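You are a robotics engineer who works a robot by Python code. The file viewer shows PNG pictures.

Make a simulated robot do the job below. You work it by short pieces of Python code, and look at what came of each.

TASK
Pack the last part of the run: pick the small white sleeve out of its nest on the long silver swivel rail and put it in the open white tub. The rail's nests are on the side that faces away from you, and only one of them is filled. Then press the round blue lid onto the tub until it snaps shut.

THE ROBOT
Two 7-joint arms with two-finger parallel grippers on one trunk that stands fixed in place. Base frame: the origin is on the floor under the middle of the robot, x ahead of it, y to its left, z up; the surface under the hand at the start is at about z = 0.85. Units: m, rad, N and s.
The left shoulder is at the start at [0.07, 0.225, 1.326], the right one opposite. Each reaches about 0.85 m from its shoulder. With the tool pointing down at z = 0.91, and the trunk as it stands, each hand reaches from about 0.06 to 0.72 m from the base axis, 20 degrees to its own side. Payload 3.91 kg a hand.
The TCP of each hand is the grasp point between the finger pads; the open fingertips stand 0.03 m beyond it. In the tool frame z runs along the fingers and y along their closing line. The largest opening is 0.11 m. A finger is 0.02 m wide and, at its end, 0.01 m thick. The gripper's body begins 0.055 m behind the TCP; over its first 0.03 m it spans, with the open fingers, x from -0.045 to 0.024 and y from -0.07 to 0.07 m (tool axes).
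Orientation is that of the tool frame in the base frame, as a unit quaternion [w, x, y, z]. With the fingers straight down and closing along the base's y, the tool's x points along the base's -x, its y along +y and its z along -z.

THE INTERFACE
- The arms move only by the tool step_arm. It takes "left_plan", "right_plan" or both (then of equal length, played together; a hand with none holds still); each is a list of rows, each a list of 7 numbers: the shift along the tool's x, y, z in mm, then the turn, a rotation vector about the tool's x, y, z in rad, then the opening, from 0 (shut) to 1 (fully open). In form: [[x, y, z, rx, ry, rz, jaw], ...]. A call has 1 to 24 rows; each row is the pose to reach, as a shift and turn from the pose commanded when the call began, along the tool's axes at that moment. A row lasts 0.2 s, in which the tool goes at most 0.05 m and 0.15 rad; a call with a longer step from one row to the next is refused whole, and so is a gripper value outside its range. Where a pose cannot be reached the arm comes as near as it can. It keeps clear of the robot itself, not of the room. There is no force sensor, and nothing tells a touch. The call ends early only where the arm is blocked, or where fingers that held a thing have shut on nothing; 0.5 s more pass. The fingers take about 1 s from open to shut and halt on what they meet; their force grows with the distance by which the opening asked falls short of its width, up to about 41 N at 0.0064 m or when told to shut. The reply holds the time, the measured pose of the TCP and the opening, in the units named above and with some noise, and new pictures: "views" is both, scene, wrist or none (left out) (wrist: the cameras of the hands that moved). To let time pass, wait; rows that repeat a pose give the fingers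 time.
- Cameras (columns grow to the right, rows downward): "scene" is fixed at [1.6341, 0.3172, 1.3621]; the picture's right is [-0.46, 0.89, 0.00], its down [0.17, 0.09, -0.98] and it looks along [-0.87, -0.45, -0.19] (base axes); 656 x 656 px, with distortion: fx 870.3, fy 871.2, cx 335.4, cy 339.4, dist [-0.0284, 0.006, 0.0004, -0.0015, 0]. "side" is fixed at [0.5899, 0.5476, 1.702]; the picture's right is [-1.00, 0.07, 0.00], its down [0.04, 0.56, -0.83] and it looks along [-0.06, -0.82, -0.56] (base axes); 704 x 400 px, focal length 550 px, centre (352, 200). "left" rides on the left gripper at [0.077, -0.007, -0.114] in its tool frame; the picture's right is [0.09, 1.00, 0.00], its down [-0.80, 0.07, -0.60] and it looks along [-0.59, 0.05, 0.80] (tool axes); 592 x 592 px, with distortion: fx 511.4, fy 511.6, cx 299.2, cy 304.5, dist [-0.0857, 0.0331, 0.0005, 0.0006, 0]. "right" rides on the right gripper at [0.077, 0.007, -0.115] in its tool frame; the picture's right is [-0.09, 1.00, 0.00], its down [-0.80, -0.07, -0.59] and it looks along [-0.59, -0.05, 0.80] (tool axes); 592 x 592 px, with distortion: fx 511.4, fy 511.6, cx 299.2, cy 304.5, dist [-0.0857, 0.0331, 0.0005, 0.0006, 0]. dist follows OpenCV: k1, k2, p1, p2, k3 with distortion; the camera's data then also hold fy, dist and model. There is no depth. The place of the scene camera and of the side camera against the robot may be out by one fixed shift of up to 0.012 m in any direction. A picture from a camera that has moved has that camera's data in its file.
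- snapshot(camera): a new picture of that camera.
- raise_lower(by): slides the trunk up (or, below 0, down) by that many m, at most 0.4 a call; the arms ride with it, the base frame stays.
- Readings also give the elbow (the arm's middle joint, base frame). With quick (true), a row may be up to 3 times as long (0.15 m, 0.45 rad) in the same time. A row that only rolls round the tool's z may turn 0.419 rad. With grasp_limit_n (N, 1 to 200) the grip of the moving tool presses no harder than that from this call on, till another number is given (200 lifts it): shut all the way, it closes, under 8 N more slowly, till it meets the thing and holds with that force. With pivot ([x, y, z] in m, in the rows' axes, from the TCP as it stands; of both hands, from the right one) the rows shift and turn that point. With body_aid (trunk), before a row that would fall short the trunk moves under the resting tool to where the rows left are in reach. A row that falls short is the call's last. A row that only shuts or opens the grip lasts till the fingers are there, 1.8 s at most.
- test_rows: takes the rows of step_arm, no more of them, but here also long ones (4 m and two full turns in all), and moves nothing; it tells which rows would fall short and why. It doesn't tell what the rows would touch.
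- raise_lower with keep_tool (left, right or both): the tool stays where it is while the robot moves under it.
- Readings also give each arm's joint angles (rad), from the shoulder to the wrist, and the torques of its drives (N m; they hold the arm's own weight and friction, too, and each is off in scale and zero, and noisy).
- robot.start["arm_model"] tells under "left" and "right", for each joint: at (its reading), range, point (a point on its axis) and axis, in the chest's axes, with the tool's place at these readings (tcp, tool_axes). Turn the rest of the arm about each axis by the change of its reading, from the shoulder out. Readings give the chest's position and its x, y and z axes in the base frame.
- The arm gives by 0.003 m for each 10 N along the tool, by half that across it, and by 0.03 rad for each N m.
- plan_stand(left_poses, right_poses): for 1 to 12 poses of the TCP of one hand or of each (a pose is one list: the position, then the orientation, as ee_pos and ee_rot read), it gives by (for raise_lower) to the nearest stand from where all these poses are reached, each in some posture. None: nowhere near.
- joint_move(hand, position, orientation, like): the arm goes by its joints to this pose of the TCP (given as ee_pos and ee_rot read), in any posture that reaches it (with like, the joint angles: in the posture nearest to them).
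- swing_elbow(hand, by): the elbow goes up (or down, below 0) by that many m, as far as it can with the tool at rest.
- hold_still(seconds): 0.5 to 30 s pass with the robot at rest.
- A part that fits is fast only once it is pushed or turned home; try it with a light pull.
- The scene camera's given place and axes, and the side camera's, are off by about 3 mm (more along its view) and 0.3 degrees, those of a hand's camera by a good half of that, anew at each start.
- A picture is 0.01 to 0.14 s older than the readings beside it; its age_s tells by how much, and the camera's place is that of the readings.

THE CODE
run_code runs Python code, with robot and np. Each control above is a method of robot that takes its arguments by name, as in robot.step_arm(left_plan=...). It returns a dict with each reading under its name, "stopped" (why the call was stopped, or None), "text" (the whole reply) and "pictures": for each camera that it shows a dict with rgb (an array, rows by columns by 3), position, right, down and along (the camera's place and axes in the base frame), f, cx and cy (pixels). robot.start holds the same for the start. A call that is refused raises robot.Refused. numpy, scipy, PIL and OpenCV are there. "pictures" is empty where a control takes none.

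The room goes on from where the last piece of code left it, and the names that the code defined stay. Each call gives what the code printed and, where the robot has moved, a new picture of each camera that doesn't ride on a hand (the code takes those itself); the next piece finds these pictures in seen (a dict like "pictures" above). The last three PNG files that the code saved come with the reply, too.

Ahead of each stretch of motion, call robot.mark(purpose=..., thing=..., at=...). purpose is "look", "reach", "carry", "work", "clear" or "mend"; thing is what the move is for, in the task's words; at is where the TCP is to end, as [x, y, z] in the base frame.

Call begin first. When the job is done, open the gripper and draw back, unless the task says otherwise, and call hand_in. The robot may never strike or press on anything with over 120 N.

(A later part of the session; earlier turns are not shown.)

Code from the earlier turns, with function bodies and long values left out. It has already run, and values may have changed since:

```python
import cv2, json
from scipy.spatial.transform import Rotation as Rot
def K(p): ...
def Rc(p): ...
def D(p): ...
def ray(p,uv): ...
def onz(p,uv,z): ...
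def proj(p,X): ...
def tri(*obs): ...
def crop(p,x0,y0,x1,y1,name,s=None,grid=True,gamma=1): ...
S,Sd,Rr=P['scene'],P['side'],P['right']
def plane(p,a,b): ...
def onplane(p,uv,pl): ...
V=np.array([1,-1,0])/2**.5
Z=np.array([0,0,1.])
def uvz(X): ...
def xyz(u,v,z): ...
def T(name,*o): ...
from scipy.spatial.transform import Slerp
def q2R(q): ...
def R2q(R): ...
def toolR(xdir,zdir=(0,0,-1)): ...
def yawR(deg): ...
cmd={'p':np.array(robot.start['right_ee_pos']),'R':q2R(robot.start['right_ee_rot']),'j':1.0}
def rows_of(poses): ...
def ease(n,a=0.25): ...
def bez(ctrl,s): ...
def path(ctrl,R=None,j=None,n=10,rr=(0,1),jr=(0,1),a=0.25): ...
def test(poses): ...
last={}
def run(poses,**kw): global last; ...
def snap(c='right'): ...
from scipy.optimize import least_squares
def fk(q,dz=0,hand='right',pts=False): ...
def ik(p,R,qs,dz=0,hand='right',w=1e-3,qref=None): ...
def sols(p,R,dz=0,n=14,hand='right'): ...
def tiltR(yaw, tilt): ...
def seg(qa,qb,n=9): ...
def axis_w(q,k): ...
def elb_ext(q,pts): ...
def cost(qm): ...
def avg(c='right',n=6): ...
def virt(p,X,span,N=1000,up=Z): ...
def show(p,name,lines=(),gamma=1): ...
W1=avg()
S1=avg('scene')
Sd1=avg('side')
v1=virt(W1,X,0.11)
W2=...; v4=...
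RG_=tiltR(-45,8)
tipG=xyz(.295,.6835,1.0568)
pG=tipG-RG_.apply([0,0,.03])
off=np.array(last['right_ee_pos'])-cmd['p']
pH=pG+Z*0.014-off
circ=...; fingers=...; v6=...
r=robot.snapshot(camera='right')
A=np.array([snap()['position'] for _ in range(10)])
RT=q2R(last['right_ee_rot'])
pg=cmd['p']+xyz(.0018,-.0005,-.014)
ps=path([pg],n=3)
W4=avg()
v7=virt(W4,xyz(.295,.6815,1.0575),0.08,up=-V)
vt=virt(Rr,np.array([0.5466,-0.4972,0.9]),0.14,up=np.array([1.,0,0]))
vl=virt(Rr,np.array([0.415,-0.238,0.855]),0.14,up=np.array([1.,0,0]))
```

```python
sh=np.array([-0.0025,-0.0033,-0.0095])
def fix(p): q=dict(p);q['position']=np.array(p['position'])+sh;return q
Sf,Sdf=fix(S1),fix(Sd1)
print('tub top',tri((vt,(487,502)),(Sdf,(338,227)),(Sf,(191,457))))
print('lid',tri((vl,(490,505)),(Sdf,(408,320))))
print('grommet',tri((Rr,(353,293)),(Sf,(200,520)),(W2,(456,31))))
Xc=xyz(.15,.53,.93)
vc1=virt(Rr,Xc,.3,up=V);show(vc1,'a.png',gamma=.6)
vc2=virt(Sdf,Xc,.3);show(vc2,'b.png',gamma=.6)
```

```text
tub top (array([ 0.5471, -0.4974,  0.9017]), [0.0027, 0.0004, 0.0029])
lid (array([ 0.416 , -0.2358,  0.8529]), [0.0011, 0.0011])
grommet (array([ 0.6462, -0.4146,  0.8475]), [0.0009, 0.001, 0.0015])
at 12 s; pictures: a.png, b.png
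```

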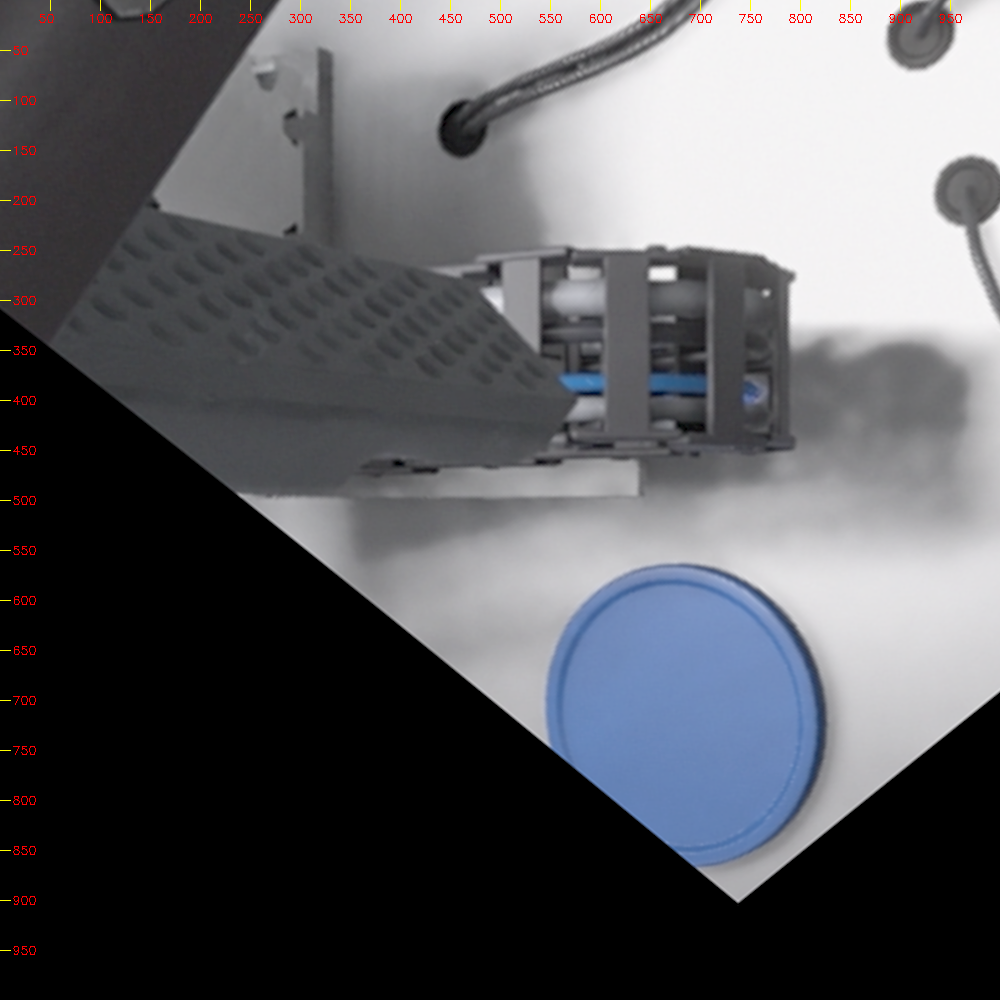

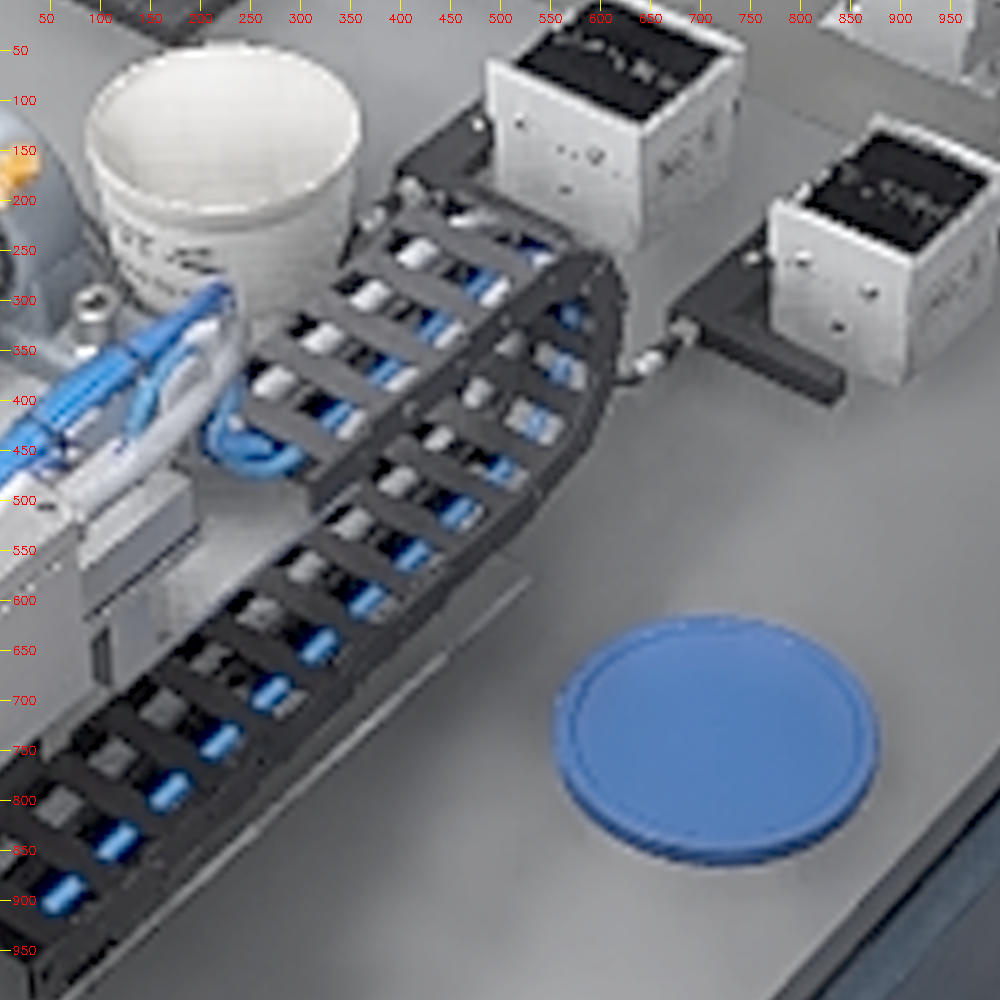

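```python
T('tray corner',(vc1,(640,495)),(vc2,(530,580)))
T('chain top end',(vc1,(790,445)),(vc2,(597,255)))
T('chain top far',(vc1,(790,275)),(vc2,(455,185)))
T('chain fixed end',(W1,(498,75)),(vc2,(310,487)))
T('box a',(Rr,(279,93)),(vc2,(640,122)))
T('box a2',(Rr,(231,155)),(vc2,(488,62)))
qn=np.array(last['right_joint angles'])
tub=np.array([0.5471,-0.4974,0.902]);lid=np.array([0.416,-0.2358,0.853])
for yaw in (-45,-90,-135,180,150):
    for t in (0,8):
      for nm,p in (('tub in',tub*[1,1,0]+Z*.888),('tub lid',tub*[1,1,0]+Z*.925),('tub hov',tub*[1,1,0]+Z*1.0),('lid',lid*[1,1,0]+Z*.88),('lid hov',lid*[1,1,0]+Z*.98)):
        if t: continue
        qs=np.array([1.5,.7,-2.2,1.0,-.9,.4,-.3+np.radians((-45-yaw)%360)])
        q,e=ik(p,tiltR(yaw,t),qs);print(yaw,nm,q.round(2),round(e,4),uvz(fk(q,0,pts=True)[2][3]).round(2))
```

```text
tray corner [ 0.4683 -0.2849  0.879 ] uvz [0.1297 0.5326 0.879 ] [0.0009, 0.0009]
chain top end [ 0.4297 -0.3516  0.9485] uvz [0.0552 0.5525 0.9485] [0.0099, 0.0099]
chain top far [ 0.4656 -0.3846  0.9508] uvz [0.0572 0.6012 0.9508] [0.0155, 0.0155]
chain fixed end [ 0.539  -0.2273  0.9804] uvz [0.2204 0.5418 0.9804] [0.0012, 0.0012]
box a [ 0.4028 -0.4726  0.9096] uvz [-0.0494  0.619   0.9096] [0.0027, 0.0027]
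box a2 [ 0.4506 -0.5195  0.9057] uvz [-0.0487  0.686   0.9057] [0.0018, 0.0018]
-45 tub in [ 1.48  0.74 -2.31  0.78 -0.9   0.48 -0.55] 0.0 [-0.08  0.51  1.29]
-45 tub lid [ 1.57  0.8  -2.26  0.86 -1.01  0.43 -0.6 ] 0.0 [-0.1   0.51  1.31]
-45 tub hov [ 1.79  0.86 -2.32  0.99 -1.14  0.43 -0.62] 0.0 [-0.12  0.51  1.36]
-45 lid [ 1.55  0.81 -2.19  1.78 -0.95 -0.14  0.15] 0.0 [-0.1   0.51  1.31]
-45 lid hov [ 1.78  0.9  -2.13  1.97 -1.16 -0.02  0.24] 0.0 [-0.13  0.51  1.36]
-90 tub in [ 1.48  0.74 -2.31  0.78 -0.9   0.48  0.23] 0.0 [-0.08  0.51  1.29]
-90 tub lid [ 1.57  0.8  -2.27  0.87 -1.    0.43  0.19] 0.0 [-0.1   0.51  1.31]
-90 tub hov [ 1.76  0.87 -2.26  0.98 -1.17  0.4   0.15] 0.0 [-0.12  0.51  1.35]
-90 lid [ 1.55  0.81 -2.19  1.78 -0.95 -0.14  0.94] 0.0 [-0.1   0.51  1.31]
-90 lid hov [ 1.78  0.9  -2.13  1.97 -1.16 -0.02  1.02] 0.0 [-0.13  0.51  1.36]
-135 tub in [ 1.48  0.74 -2.31  0.78 -0.9   0.48  1.02] 0.0 [-0.08  0.51  1.29]
-135 tub lid [ 1.6   0.79 -2.33  0.88 -0.97  0.46  1.01] 0.0 [-0.1   0.51  1.32]
-135 tub hov [ 1.76  0.87 -2.26  0.98 -1.17  0.4   0.93] 0.0 [-0.12  0.51  1.35]
-135 lid [ 1.55  0.81 -2.18  1.78 -0.96 -0.14  1.72] 0.0 [-0.1   0.51  1.31]
-135 lid hov [ 1.78  0.9  -2.13  1.97 -1.16 -0.02  1.81] 0.0 [-0.13  0.51  1.36]
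180 tub in [ 1.48  0.74 -2.32  0.78 -0.9   0.48  1.81] 0.0 [-0.08  0.51  1.29]
180 tub lid [ 1.6   0.79 -2.33  0.88 -0.97  0.46  1.79] 0.0 [-0.1   0.51  1.32]
180 tub hov [ 1.79  0.86 -2.33  0.99 -1.14  0.43  1.75] 0.0 [-0.12  0.51  1.36]
180 lid [ 1.55  0.8  -2.19  1.78 -0.95 -0.14  2.51] 0.0 [-0.1   0.51  1.31]
180 lid hov [ 1.78  0.9  -2.13  1.97 -1.16 -0.02  2.59] 0.0 [-0.13  0.51  1.36]
150 tub in [ 1.48  0.74 -2.31  0.78 -0.9   0.48  2.33] 0.0 [-0.08  0.51  1.29]
150 tub lid [ 1.6   0.79 -2.33  0.88 -0.97  0.46  2.32] 0.0 [-0.1   0.51  1.32]
150 tub hov [ 1.75  0.87 -2.24  0.97 -1.19  0.39  2.23] 0.0 [-0.12  0.51  1.35]
150 lid [ 1.44  0.85 -2.03  1.77 -1.04 -0.19  2.98] 0.0 [-0.11  0.51  1.29]
150 lid hov [ 1.29  0.99 -1.51  1.91 -1.45 -0.19  2.98] 0.0075 [-0.16  0.5   1.28]
at 12 s; pictures: none, as the robot has not moved
```

```python
def path2(ctrl,R,j,n,rrows,jrows=None,a=.25,ar=.2):
    s=ease(n,a);ps=bez([cmd['p']]+[np.array(c,float) for c in ctrl],s)
    sl=Slerp([0,1],Rot.concatenate([cmd['R'],R]))
    sr=np.r_[np.zeros(rrows[0]),ease(rrows[1]-rrows[0],ar),np.ones(n-rrows[1])].clip(0,1)
    jrows=jrows or (0,n);m=jrows[1]-jrows[0]
    sj=np.r_[np.zeros(jrows[0]),np.arange(1,m+1)/m,np.ones(n-jrows[1])]
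    return [(ps[i],sl(sr[i]),cmd['j']+(j-cmd['j'])*sj[i]) for i in range(n)]
R180=yawR(-179.99)
pT=tub*[1,1,0]+Z*1.0
ps=path2([cmd['p']+xyz(0,.003,.055),xyz(.20,.73,1.15),tub*[1,1,0]+Z*1.10,pT],R180,0.0,24,(4,24),a=.3,ar=.18)
for p,R,j in ps: print(uvz(p).round(3),end=' ')
print(max((ps[i][1].inv()*ps[i+1][1]).magnitude() for i in range(23)))
r=test(ps)
if 'every row' in r['text']:
    robot.mark(purpose='carry',thing='small white sleeve',at=[float(x) for x in tub*[1,1,0]+Z*.888])
    run(ps);W5=avg();crop(W5,0,0,592,400,'a.png',2)
```

```text
[0.295 0.678 1.087] [0.295 0.679 1.09 ] [0.295 0.679 1.096] [0.293 0.68  1.107] [0.288 0.684 1.121] [0.276 0.691 1.136] [0.258 0.7   1.144] [0.237 0.711 1.146] [0.215 0.719 1.146] [0.193 0.725 1.143] [0.171 0.729 1.139] [0.148 0.732 1.134] [0.126 0.734 1.128] [0.104 0.735 1.12 ] [0.084 0.736 1.109] [0.066 0.737 1.094] [0.052 0.738 1.076] [0.043 0.738 1.055] [0.038 0.738 1.036] [0.036 0.739 1.02 ] [0.035 0.739 1.009] [0.035 0.739 1.003] [0.035 0.739 1.   ] [0.035 0.739 1.   ] 0.14378280736117205
every row is in reach
stopped: None t 18.4 pos [ 0.5475 -0.4989  0.9996] uvz [0.0344 0.7399 0.9996] err mm [ 0.4 -1.5 -0.4] rot err [-0.002   0.004  -0.0002] w 0.0231
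 q [1.656, 0.922, -2.004, 0.949, -1.299, 0.25, 1.621] tau [16.05, -0.14, 6.4, -3.57, -0.08, 0.1, 0.02] elbow [0.2663, -0.4546, 1.3341] chest [0.0056, 0.0, 1.3248]
at 18 s; pictures: scene, side, a.png
```

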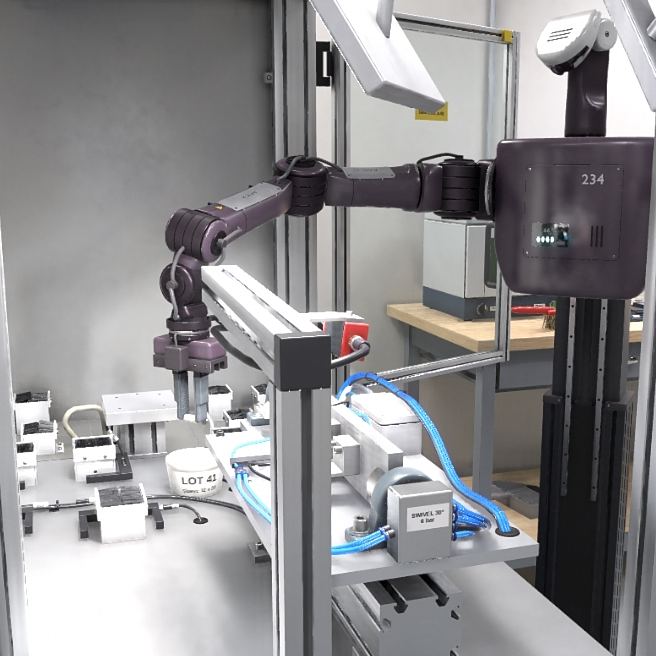

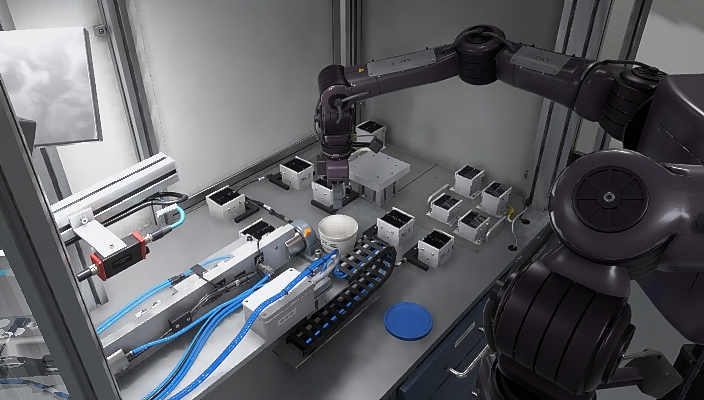

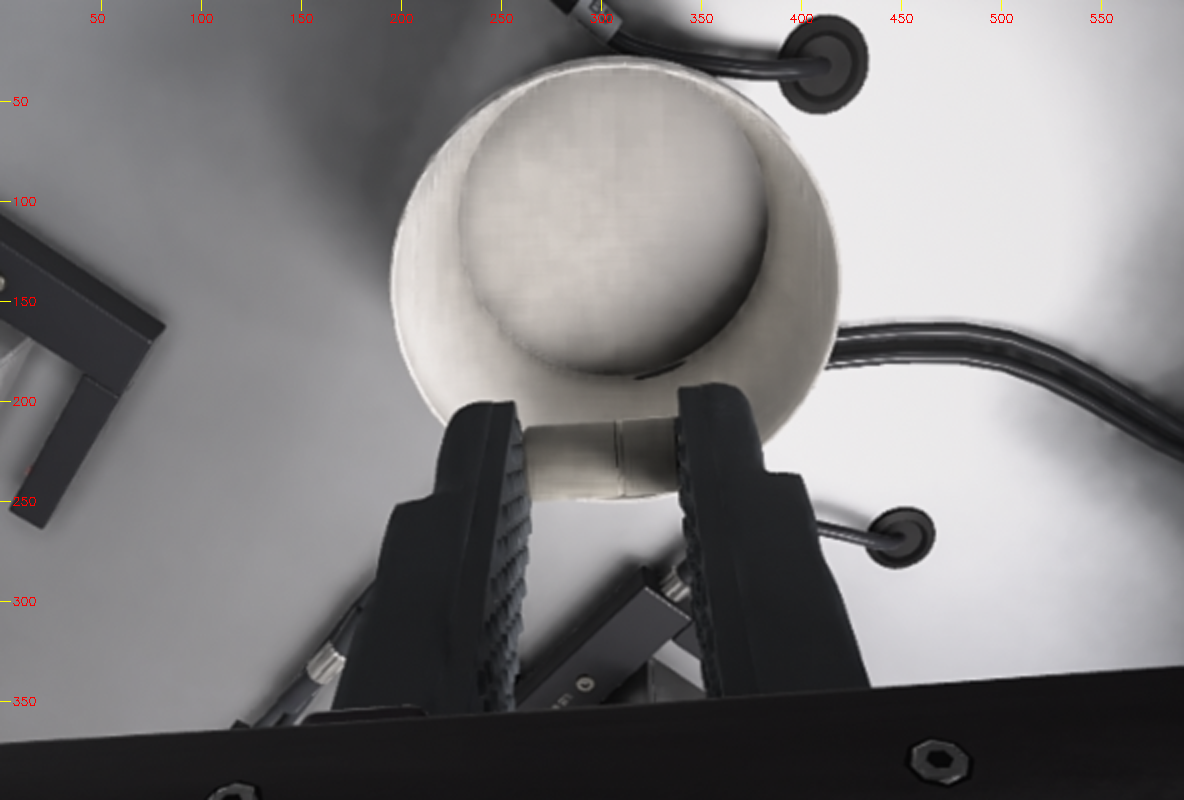

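```python
from scipy.ndimage import map_coordinates, gaussian_filter1d
T('grommet1',(Rr,(321.8,187)),(W5,(411,32)))
T('grommet2',(Rr,(353,293)),(W5,(449.7,268.7)),(W2,(456,31)))
def edge_pts(p,c,r,dr,angs,sign=0,chan=None):
    im=p['rgb'].astype(float);g=im.mean(2) if chan is None else chan(im);out=[]
    rs=np.linspace(r-dr,r+dr,81)
    for a in np.radians(angs):
        X=c+np.outer(rs,[np.cos(a),np.sin(a),0]);uv=proj(p,X)
        if uv.min()<1 or uv[:,0].max()>g.shape[1]-2: continue
        d=gaussian_filter1d(map_coordinates(g,[uv[:,1],uv[:,0]],order=3),2,order=1)
        d=np.abs(d) if sign==0 else sign*d;k=np.argmax(d)
        if 2<k<78: out.append(uv[k])
    return np.array(out)
def fitc(obs,x0,fixz=None,fixr=None):
    rays=[[ray(p,uv) for uv in uvs] for p,uvs in obs]
    O=np.array([o for rr in rays for o,d in rr]);Dd=np.array([d for rr in rays for o,d in rr])
    def f(x):
        z=x[2] if fixz is None else fixz;r=x[3] if fixr is None else fixr
        X=O+Dd*((z-O[:,2])/Dd[:,2])[:,None];return np.r_[np.hypot(X[:,0]-x[0],X[:,1]-x[1])-r,z-x[2],r-x[3]]
    s=least_squares(f,x0,loss='soft_l1',f_scale=.0003);return s.x,np.median(np.abs(s.fun))
def ortho(p,c,span,N=1000):
    g=np.mgrid[0:N,0:N];X=np.stack([c[0]-(g[0]-N/2)*span/N,c[1]-(g[1]-N/2)*span/N,np.full((N,N),c[2])],-1).reshape(-1,3)
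    Y=(X-p['position'])@Rc(p);x=Y[:,0]/Y[:,2];y=Y[:,1]/Y[:,2];k=D(p);r2=x*x+y*y;rad=1+k[0]*r2+k[1]*r2*r2;Km=K(p)
    xd=x*rad+2*k[2]*x*y+k[3]*(r2+2*x*x);yd=y*rad+k[2]*(r2+2*y*y)+2*k[3]*x*y
    return cv2.remap(p['rgb'],(Km[0,0]*xd+Km[0,2]).reshape(N,N).astype('f4'),(Km[1,1]*yd+Km[1,2]).reshape(N,N).astype('f4'),cv2.INTER_CUBIC)
m0=[(148,490),(480,203),(826,520),(500,813),(250,275),(740,300),(730,725),(250,725)]
m5=[(195,140),(420,135),(310,31),(220,207),(385,217),(305,250),(230,62),(390,62)]
x,e=fitc([(vt,m0),(W5,m5)],[.547,-.497,.902,.047]);print(x,e)
for it in range(2):
    e0=edge_pts(Rr,x[:3],x[3],.003,np.arange(-130,60,5),-1);e5=edge_pts(W5,x[:3],x[3],.002,np.r_[-170:-50:4],-1)
    e5b=edge_pts(W5,x[:3],x[3],.002,np.r_[45:140:4],0)
    x,e=fitc([(Rr,e0),(W5,np.r_[e5,e5b])],x);print(x,e)
rim=x
xf,e=fitc([(vt,[(200,610),(260,520),(350,470),(450,455),(560,478),(640,530),(695,630)]),(W5,[(229,105),(383,112),(310,187),(250,160),(360,165),(250,55),(360,50)])],[.547,-.497,.85,.038]);print('floor',xf,e)
show(virt(W5,rim[:3],.13,up=np.array([1.,0,0])),'a.png',[(circ(rim[:3],rim[3]),(255,0,0)),(circ(xf[:3],xf[3]),(0,200,0))])
S5=fix(avg('scene'))
show(virt(S5,rim[:3]-Z*.02,.16),'b.png',[(circ(rim[:3],rim[3]),(255,0,0)),(circ(xf[:3],xf[3]),(0,200,0))],gamma=3)
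```

```text
grommet1 [ 0.5093 -0.442   0.8515] uvz [0.0476 0.6727 0.8515] [0.0003, 0.0003]
grommet2 [ 0.6466 -0.414   0.8467] uvz [0.1645 0.7499 0.8467] [0.0008, 0.0018, 0.0017]
[ 0.5457 -0.494   0.9021  0.0479] 0.0004113078803089261
[ 0.545  -0.4943  0.9069  0.0468] 0.0004391286101960261
[ 0.5443 -0.4942  0.9084  0.0464] 0.0004216867552143712
floor [ 0.5402 -0.4936  0.861   0.0374] 0.0004103484801169961
at 18 s; pictures: a.png, b.png
```

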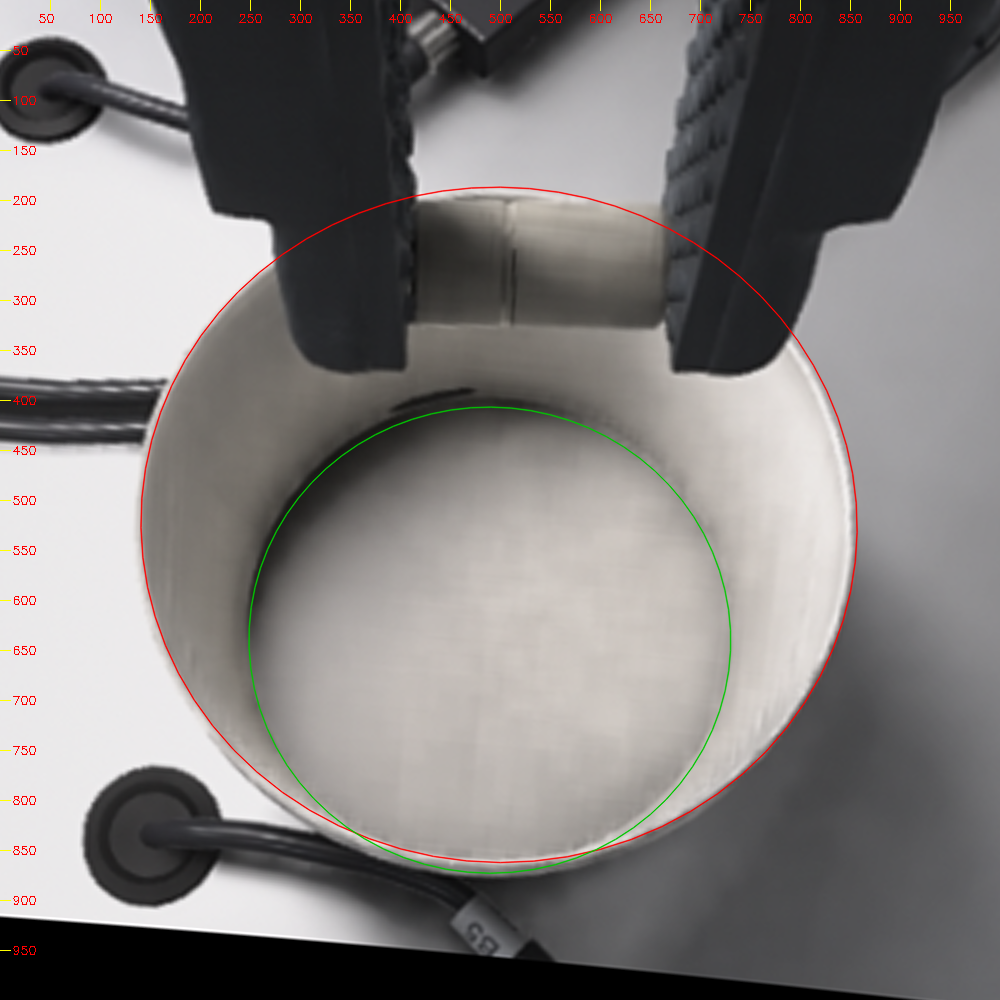

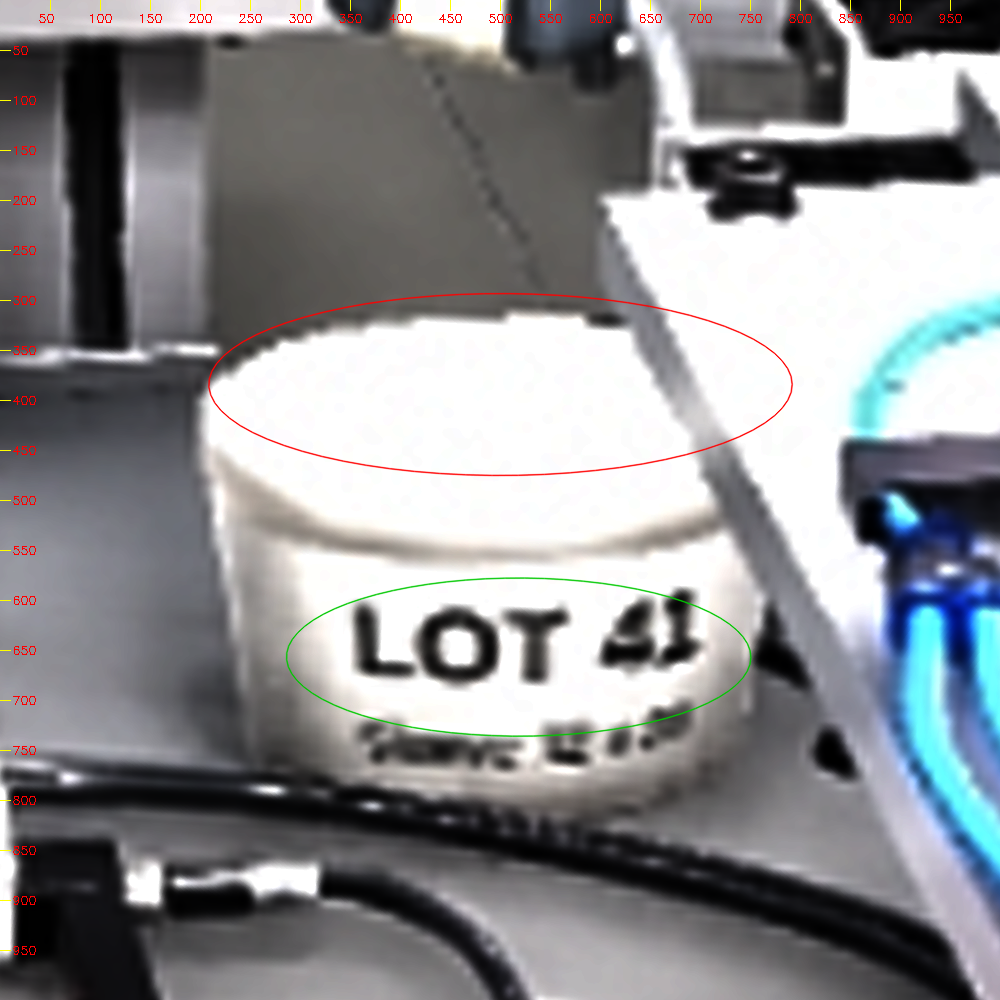

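```python
pD=np.array([.5445,-.494,.890])
ps=path([pD+Z*.05,pD],n=8,a=.4)
r=test(ps)
if 'every row' in r['text']:
    robot.mark(purpose='carry',thing='small white sleeve',at=[float(x) for x in pD])
    run(ps);W6=avg()
    robot.mark(purpose='clear',thing='small white sleeve',at=[float(x) for x in pD])
    run([(pD,cmd['R'],0.32)]);W7=avg()
    crop(W6,0,0,592,400,'a.png',2);crop(W7,0,0,592,400,'b.png',2)
```

```text
every row is in reach
stopped: None t 20.2 pos [ 0.5449 -0.492   0.8902] uvz [0.0374 0.7332 0.8902] err mm [0.4 2.  0.2] rot err [-0.002   0.004  -0.0002] w 0.0231
 q [1.384, 0.812, -1.977, 0.771, -1.084, 0.279, 1.627] tau [16.9, 3.43, 5.59, -3.69, 0.04, 0.06, 0.05] elbow [0.2838, -0.4281, 1.2758] chest [0.0055, 0.0, 1.3249]
stopped: None t 21.0 pos [ 0.5452 -0.4924  0.89  ] uvz [0.0373 0.7337 0.89  ] err mm [0.7 1.6 0. ] rot err [-0.      0.004  -0.0002] w 0.0353
 q [1.382, 0.808, -1.977, 0.763, -1.084, 0.284, 1.625] tau [17.06, 3.01, 5.44, -3.88, -0.02, 0.08, 0.01] elbow [0.2841, -0.4283, 1.2796] chest [0.0055, 0.0, 1.3248]
at 21 s; pictures: scene, side, a.png, b.png
```

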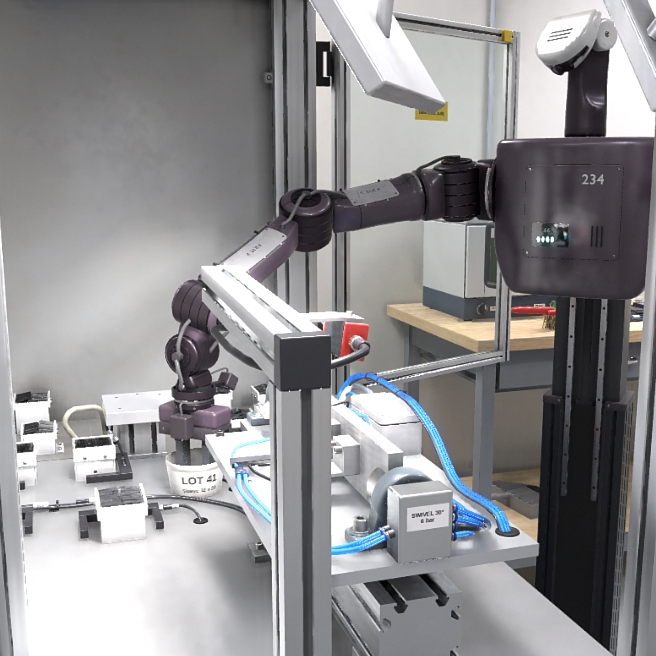

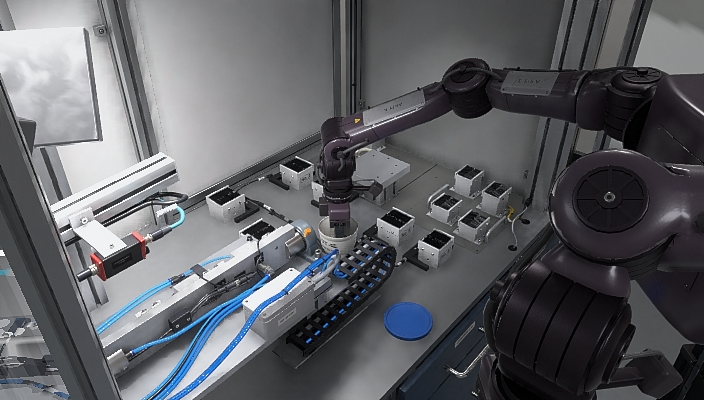

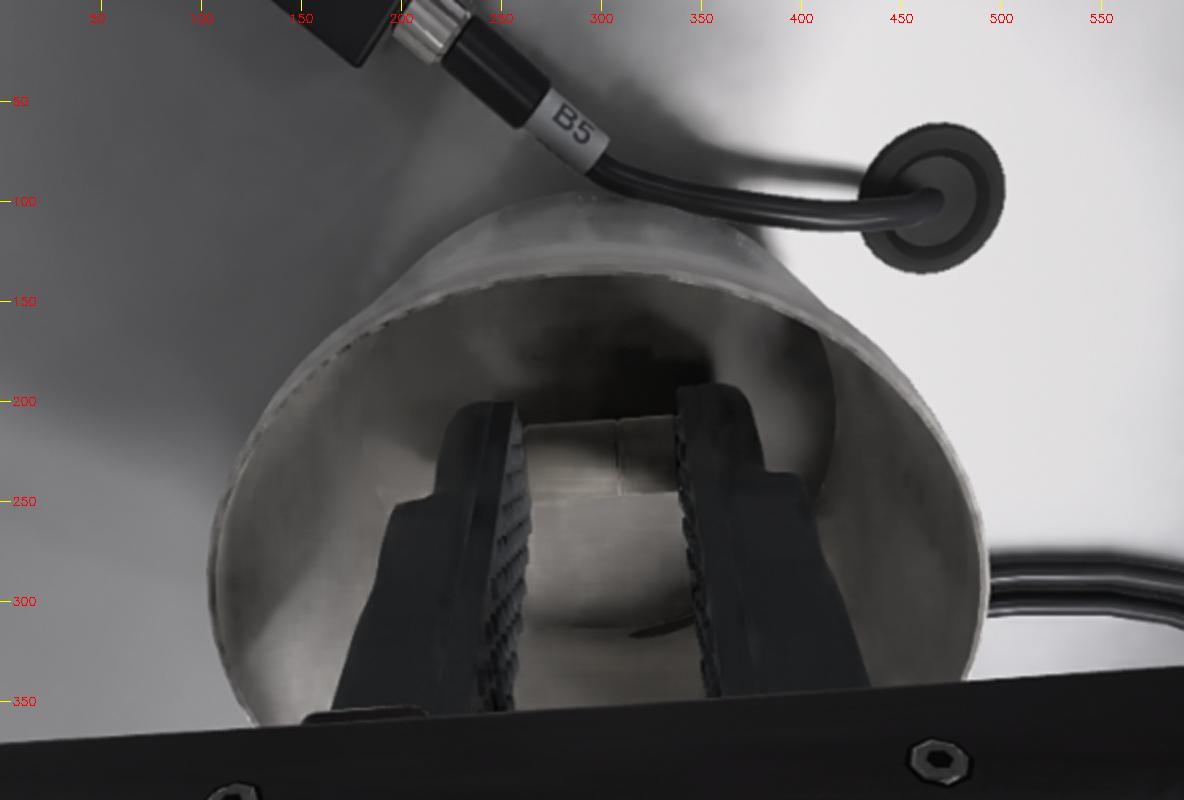

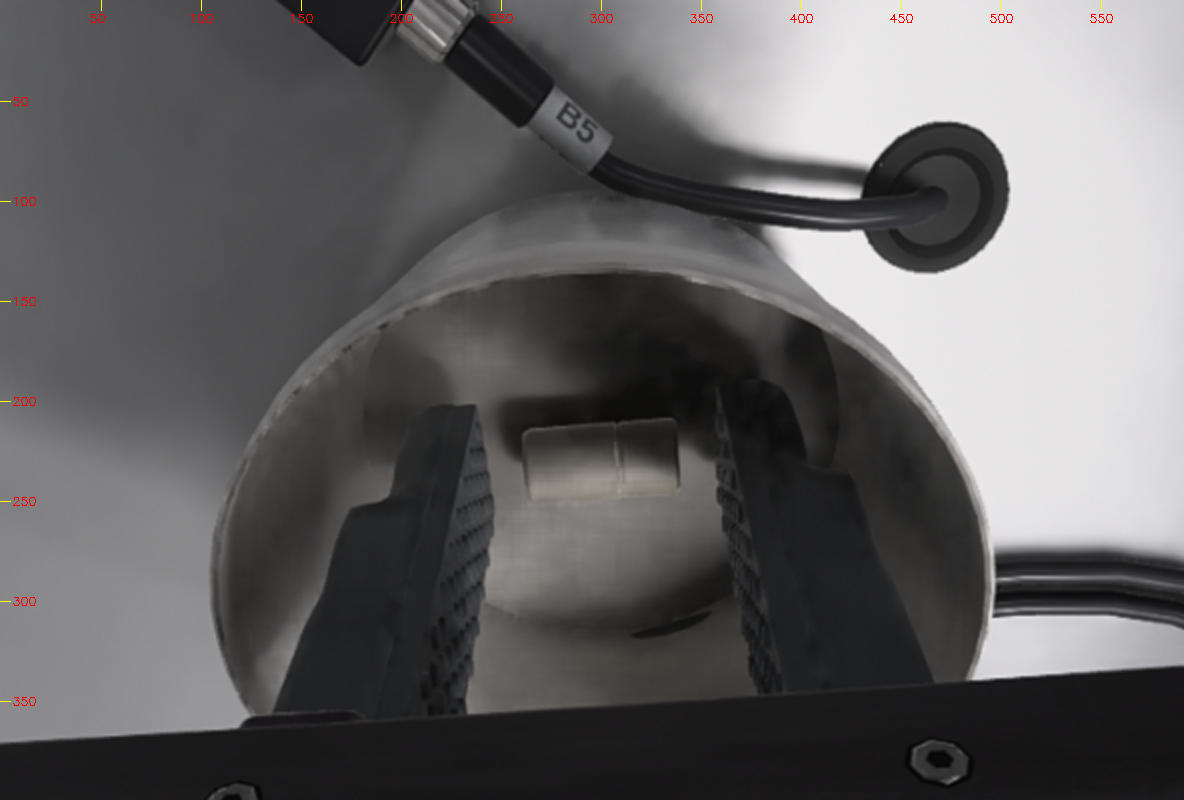

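```python
print('plate front edge',uvz(onz(vc2,(0,765),1.014)),uvz(onz(vc2,(290,540),1.014)),uvz(onz(Sdf,(180,400),1.014)))
pLh=np.array([.416,-.235,.975])
ps=path2([cmd['p']+Z*.15,xyz(.05,.62,1.085),pLh+Z*.11,pLh],cmd['R'],1.0,18,(0,18),(7,14),a=.3)
for p,R,j in ps: print(uvz(p).round(3),round(j,2),end=' ')
r=test(ps)
```

```text
plate front edge [0.3737 0.5145 1.014 ] [0.2677 0.5095 1.014 ] [0.5943 0.5342 1.014 ]
[0.036 0.734 0.891] 0.32 [0.036 0.734 0.898] 0.32 [0.036 0.734 0.916] 0.32 [0.036 0.732 0.945] 0.32 [0.037 0.727 0.981] 0.32 [0.038 0.716 1.019] 0.32 [0.041 0.694 1.052] 0.32 [0.046 0.659 1.069] 0.42 [0.056 0.622 1.078] 0.51 [0.069 0.585 1.083] 0.61 [0.085 0.548 1.085] 0.71 [0.102 0.513 1.081] 0.81 [0.117 0.483 1.061] 0.9 [0.125 0.467 1.029] 1.0 [0.127 0.462 1.001] 1.0 [0.128 0.46  0.983] 1.0 [0.128 0.46  0.976] 1.0 [0.128 0.46  0.975] 1.0 every row is in reach
at 21 s; pictures: scene, side
```

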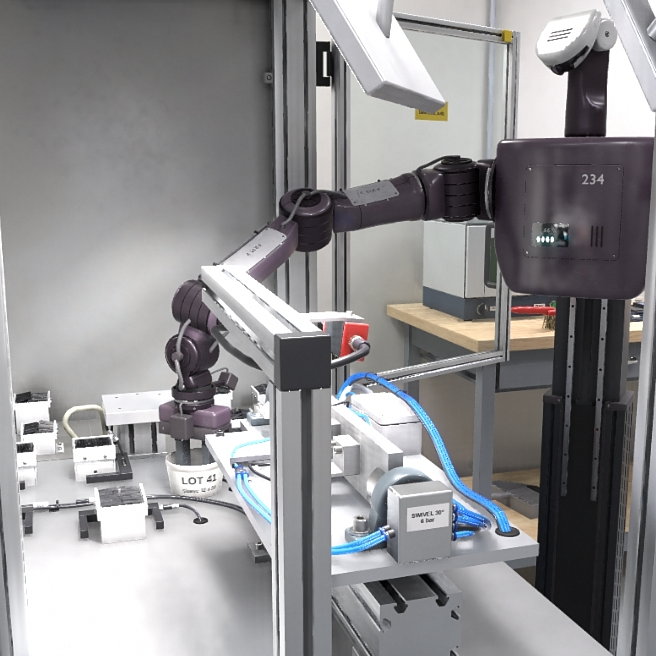

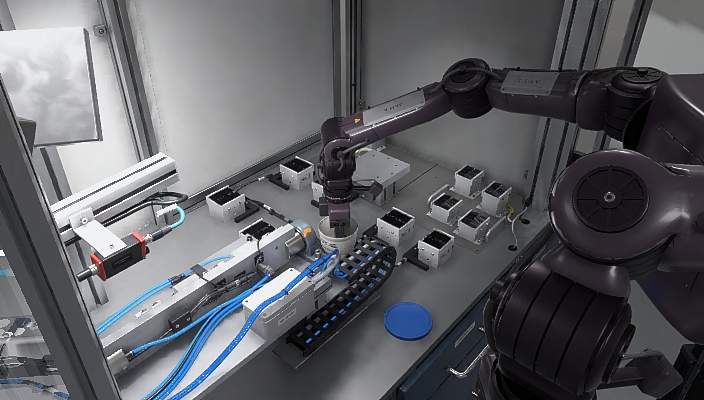

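```python
robot.mark(purpose='reach',thing='round blue lid',at=[.416,-.235,.882])
run(ps);W8=avg();crop(W8,0,0,592,400,'a.png',2)
```

```text
stopped: None t 25.6 pos [ 0.4166 -0.2359  0.9754] uvz [0.1278 0.4614 0.9754] err mm [ 0.6 -0.9  0.4] rot err [ 0.006   0.004  -0.0022] w 0.1101
 q [1.806, 0.904, -2.161, 1.981, -1.141, -0.021, 2.602] tau [12.75, -0.47, 7.91, -1.49, 0.08, 0.17, -0.07] elbow [0.2658, -0.4508, 1.3584] chest [0.0036, 0.0007, 1.3241]
at 26 s; pictures: scene, side, a.png
```

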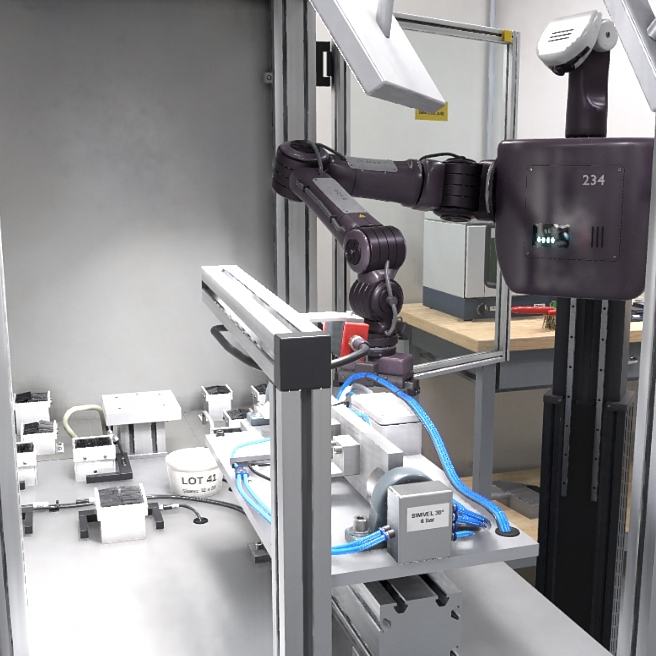

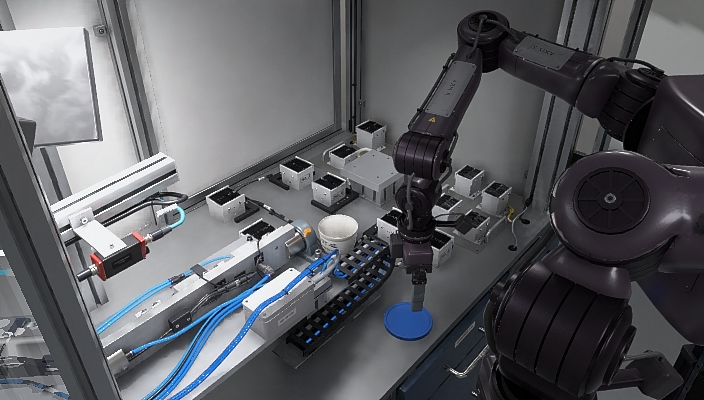

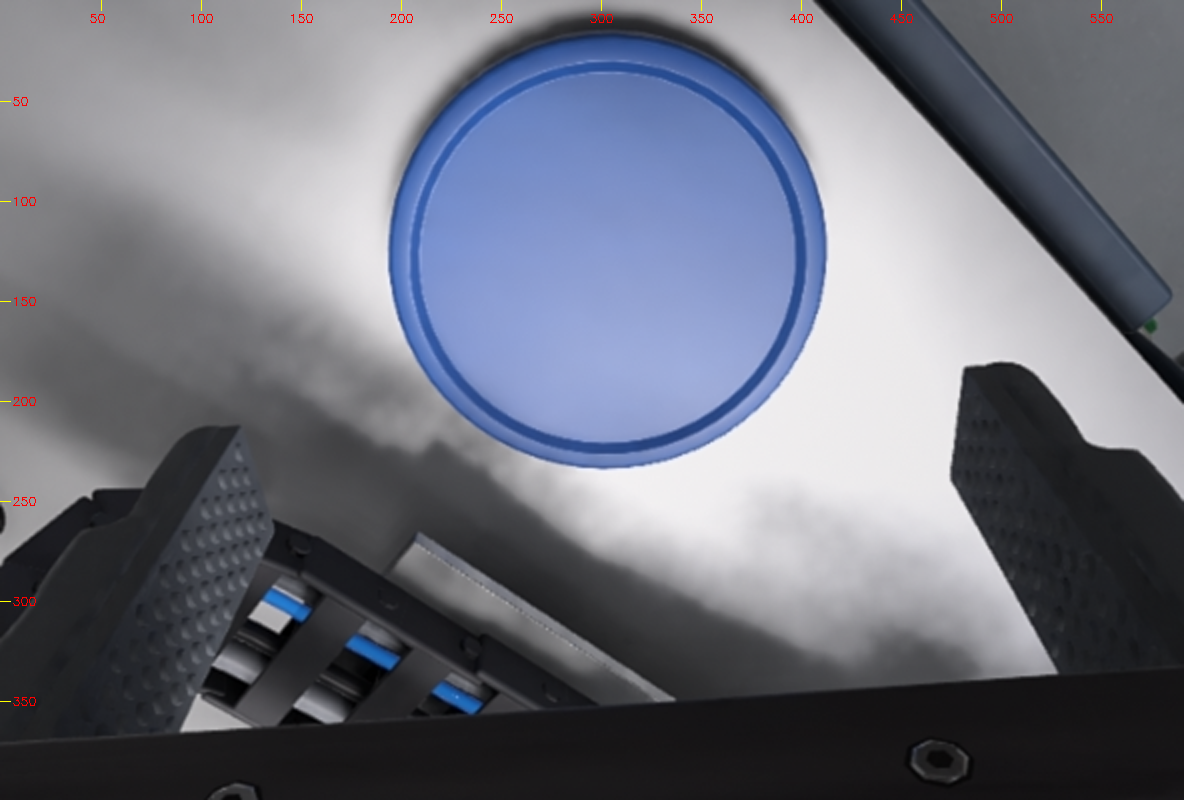

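```python
def ridge_pts(p,c,r,dr,angs,sign=-1,sig=4):
    g=p['rgb'].astype(float).mean(2);out=[];rs=np.linspace(r-dr,r+dr,81)
    for a in np.radians(angs):
        X=c+np.outer(rs,[np.cos(a),np.sin(a),0]);uv=proj(p,X)
        if uv.min()<1 or uv[:,0].max()>g.shape[1]-2: continue
        d=-sign*gaussian_filter1d(map_coordinates(g,[uv[:,1],uv[:,0]],order=3),sig,order=2,mode='nearest');k=np.argmax(d)
        if 4<k<76: out.append(uv[k])
    return np.array(out)
x,e=fitc([(W8,[(206,130),(400,125),(305,33),(303,223)]),(vl,[(505,193),(768,470),(450,812),(240,360)])],[.416,-.235,.858,.043]);print(x,e)
for it in range(2):
    r8=ridge_pts(W8,x[:3],x[3],.003,np.arange(0,360,4),sig=10);r0=ridge_pts(Rr,x[:3],x[3],.003,np.arange(0,360,4),sig=10)
    x,e=fitc([(W8,r8),(Rr,r0)],x);print('ring',x,e)
ring=x
blue=lambda im:(im[...,2]-im[...,0])/(im.sum(2)+30)
o8=edge_pts(W8,x[:3],.049,.004,np.arange(0,360,4),-1,blue)
for z in (.856,.858,.86,.862):
    xr=fitc([(W8,r8)],x,fixz=z)[0];X=np.array([onz(W8,uv,z) for uv in o8]);rr=np.hypot(X[:,0]-xr[0],X[:,1]-xr[1]);print(z,xr,(rr[::6]*1000).round(1))
# tub rim
x=np.array([.5455,-.494,.905,.047])
m7=[(105,290),(497,280),(305,134),(122,350),(488,335),(135,210),(458,203),(200,156),(400,155)]
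x,e=fitc([(W5,m5),(W7,m7)],x);print('rim',x,e)
T('grommet1',(W7,(467,98)),(W5,(411,32)));T('mark',(W7,(316,317)),(W5,(317,189)));T('mark2',(W7,(355,305)),(W5,(343,180)))
T('tray corner',(vc1,(640,495)),(W8,(209,266)))
show(virt(W7,x[:3],.12,up=np.array([1.,0,0])),'a.png',[(circ(x[:3],x[3]),(255,0,0))],gamma=.7)
show(virt(W5,x[:3],.12,up=np.array([1.,0,0])),'b.png',[(circ(x[:3],x[3]),(255,0,0))],gamma=1.5)
show(virt(Sdf,ring[:3],.12),'c.png',[(circ(ring[:3],ring[3]),(255,0,0)),(circ(ring[:3]-Z*.008,.049),(0,255,0))],gamma=.7)
```

```text
[ 0.4142 -0.2329  0.8542  0.0448] 0.00023076473892805205
ring [ 0.4144 -0.2327  0.8538  0.0448] 0.00054810541074422
ring [ 0.4144 -0.2327  0.8538  0.0448] 0.0005256519270153068
0.856 [ 0.4129 -0.2328  0.856   0.0442] [50.5 46.  46.  45.8 50.3 50.2 50.3 50.3 50.4 50.2 50.1 50.2 50.3 50.5
 50.5]
0.858 [ 0.4123 -0.2328  0.858   0.0439] [50.1 45.6 45.6 45.4 49.8 49.7 49.9 49.9 49.9 49.7 49.6 49.7 49.8 50.
 50.1]
0.86 [ 0.4116 -0.2327  0.86    0.0435] [49.6 45.2 45.2 45.  49.4 49.3 49.4 49.5 49.5 49.3 49.2 49.3 49.4 49.6
 49.6]
0.862 [ 0.411  -0.2327  0.862   0.0431] [49.2 44.8 44.8 44.7 49.  48.9 49.  49.  49.1 48.9 48.8 48.9 49.  49.2
 49.2]
rim [ 0.543  -0.4932  0.9094  0.0458] 0.00012277788489856167
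grommet1 [ 0.5094 -0.4416  0.8512] uvz [0.0479 0.6724 0.8512] [0.0002, 0.0002]
mark [ 0.5838 -0.4908  0.8538] uvz [0.0657 0.7599 0.8538] [0.0, 0.0]
mark2 [ 0.5801 -0.4763  0.8531] uvz [0.0733 0.747  0.8531] [0.0002, 0.0002]
tray corner [ 0.4675 -0.284   0.8756] uvz [0.1298 0.5314 0.8756] [0.0011, 0.0011]
at 26 s; pictures: a.png, b.png, c.png
```

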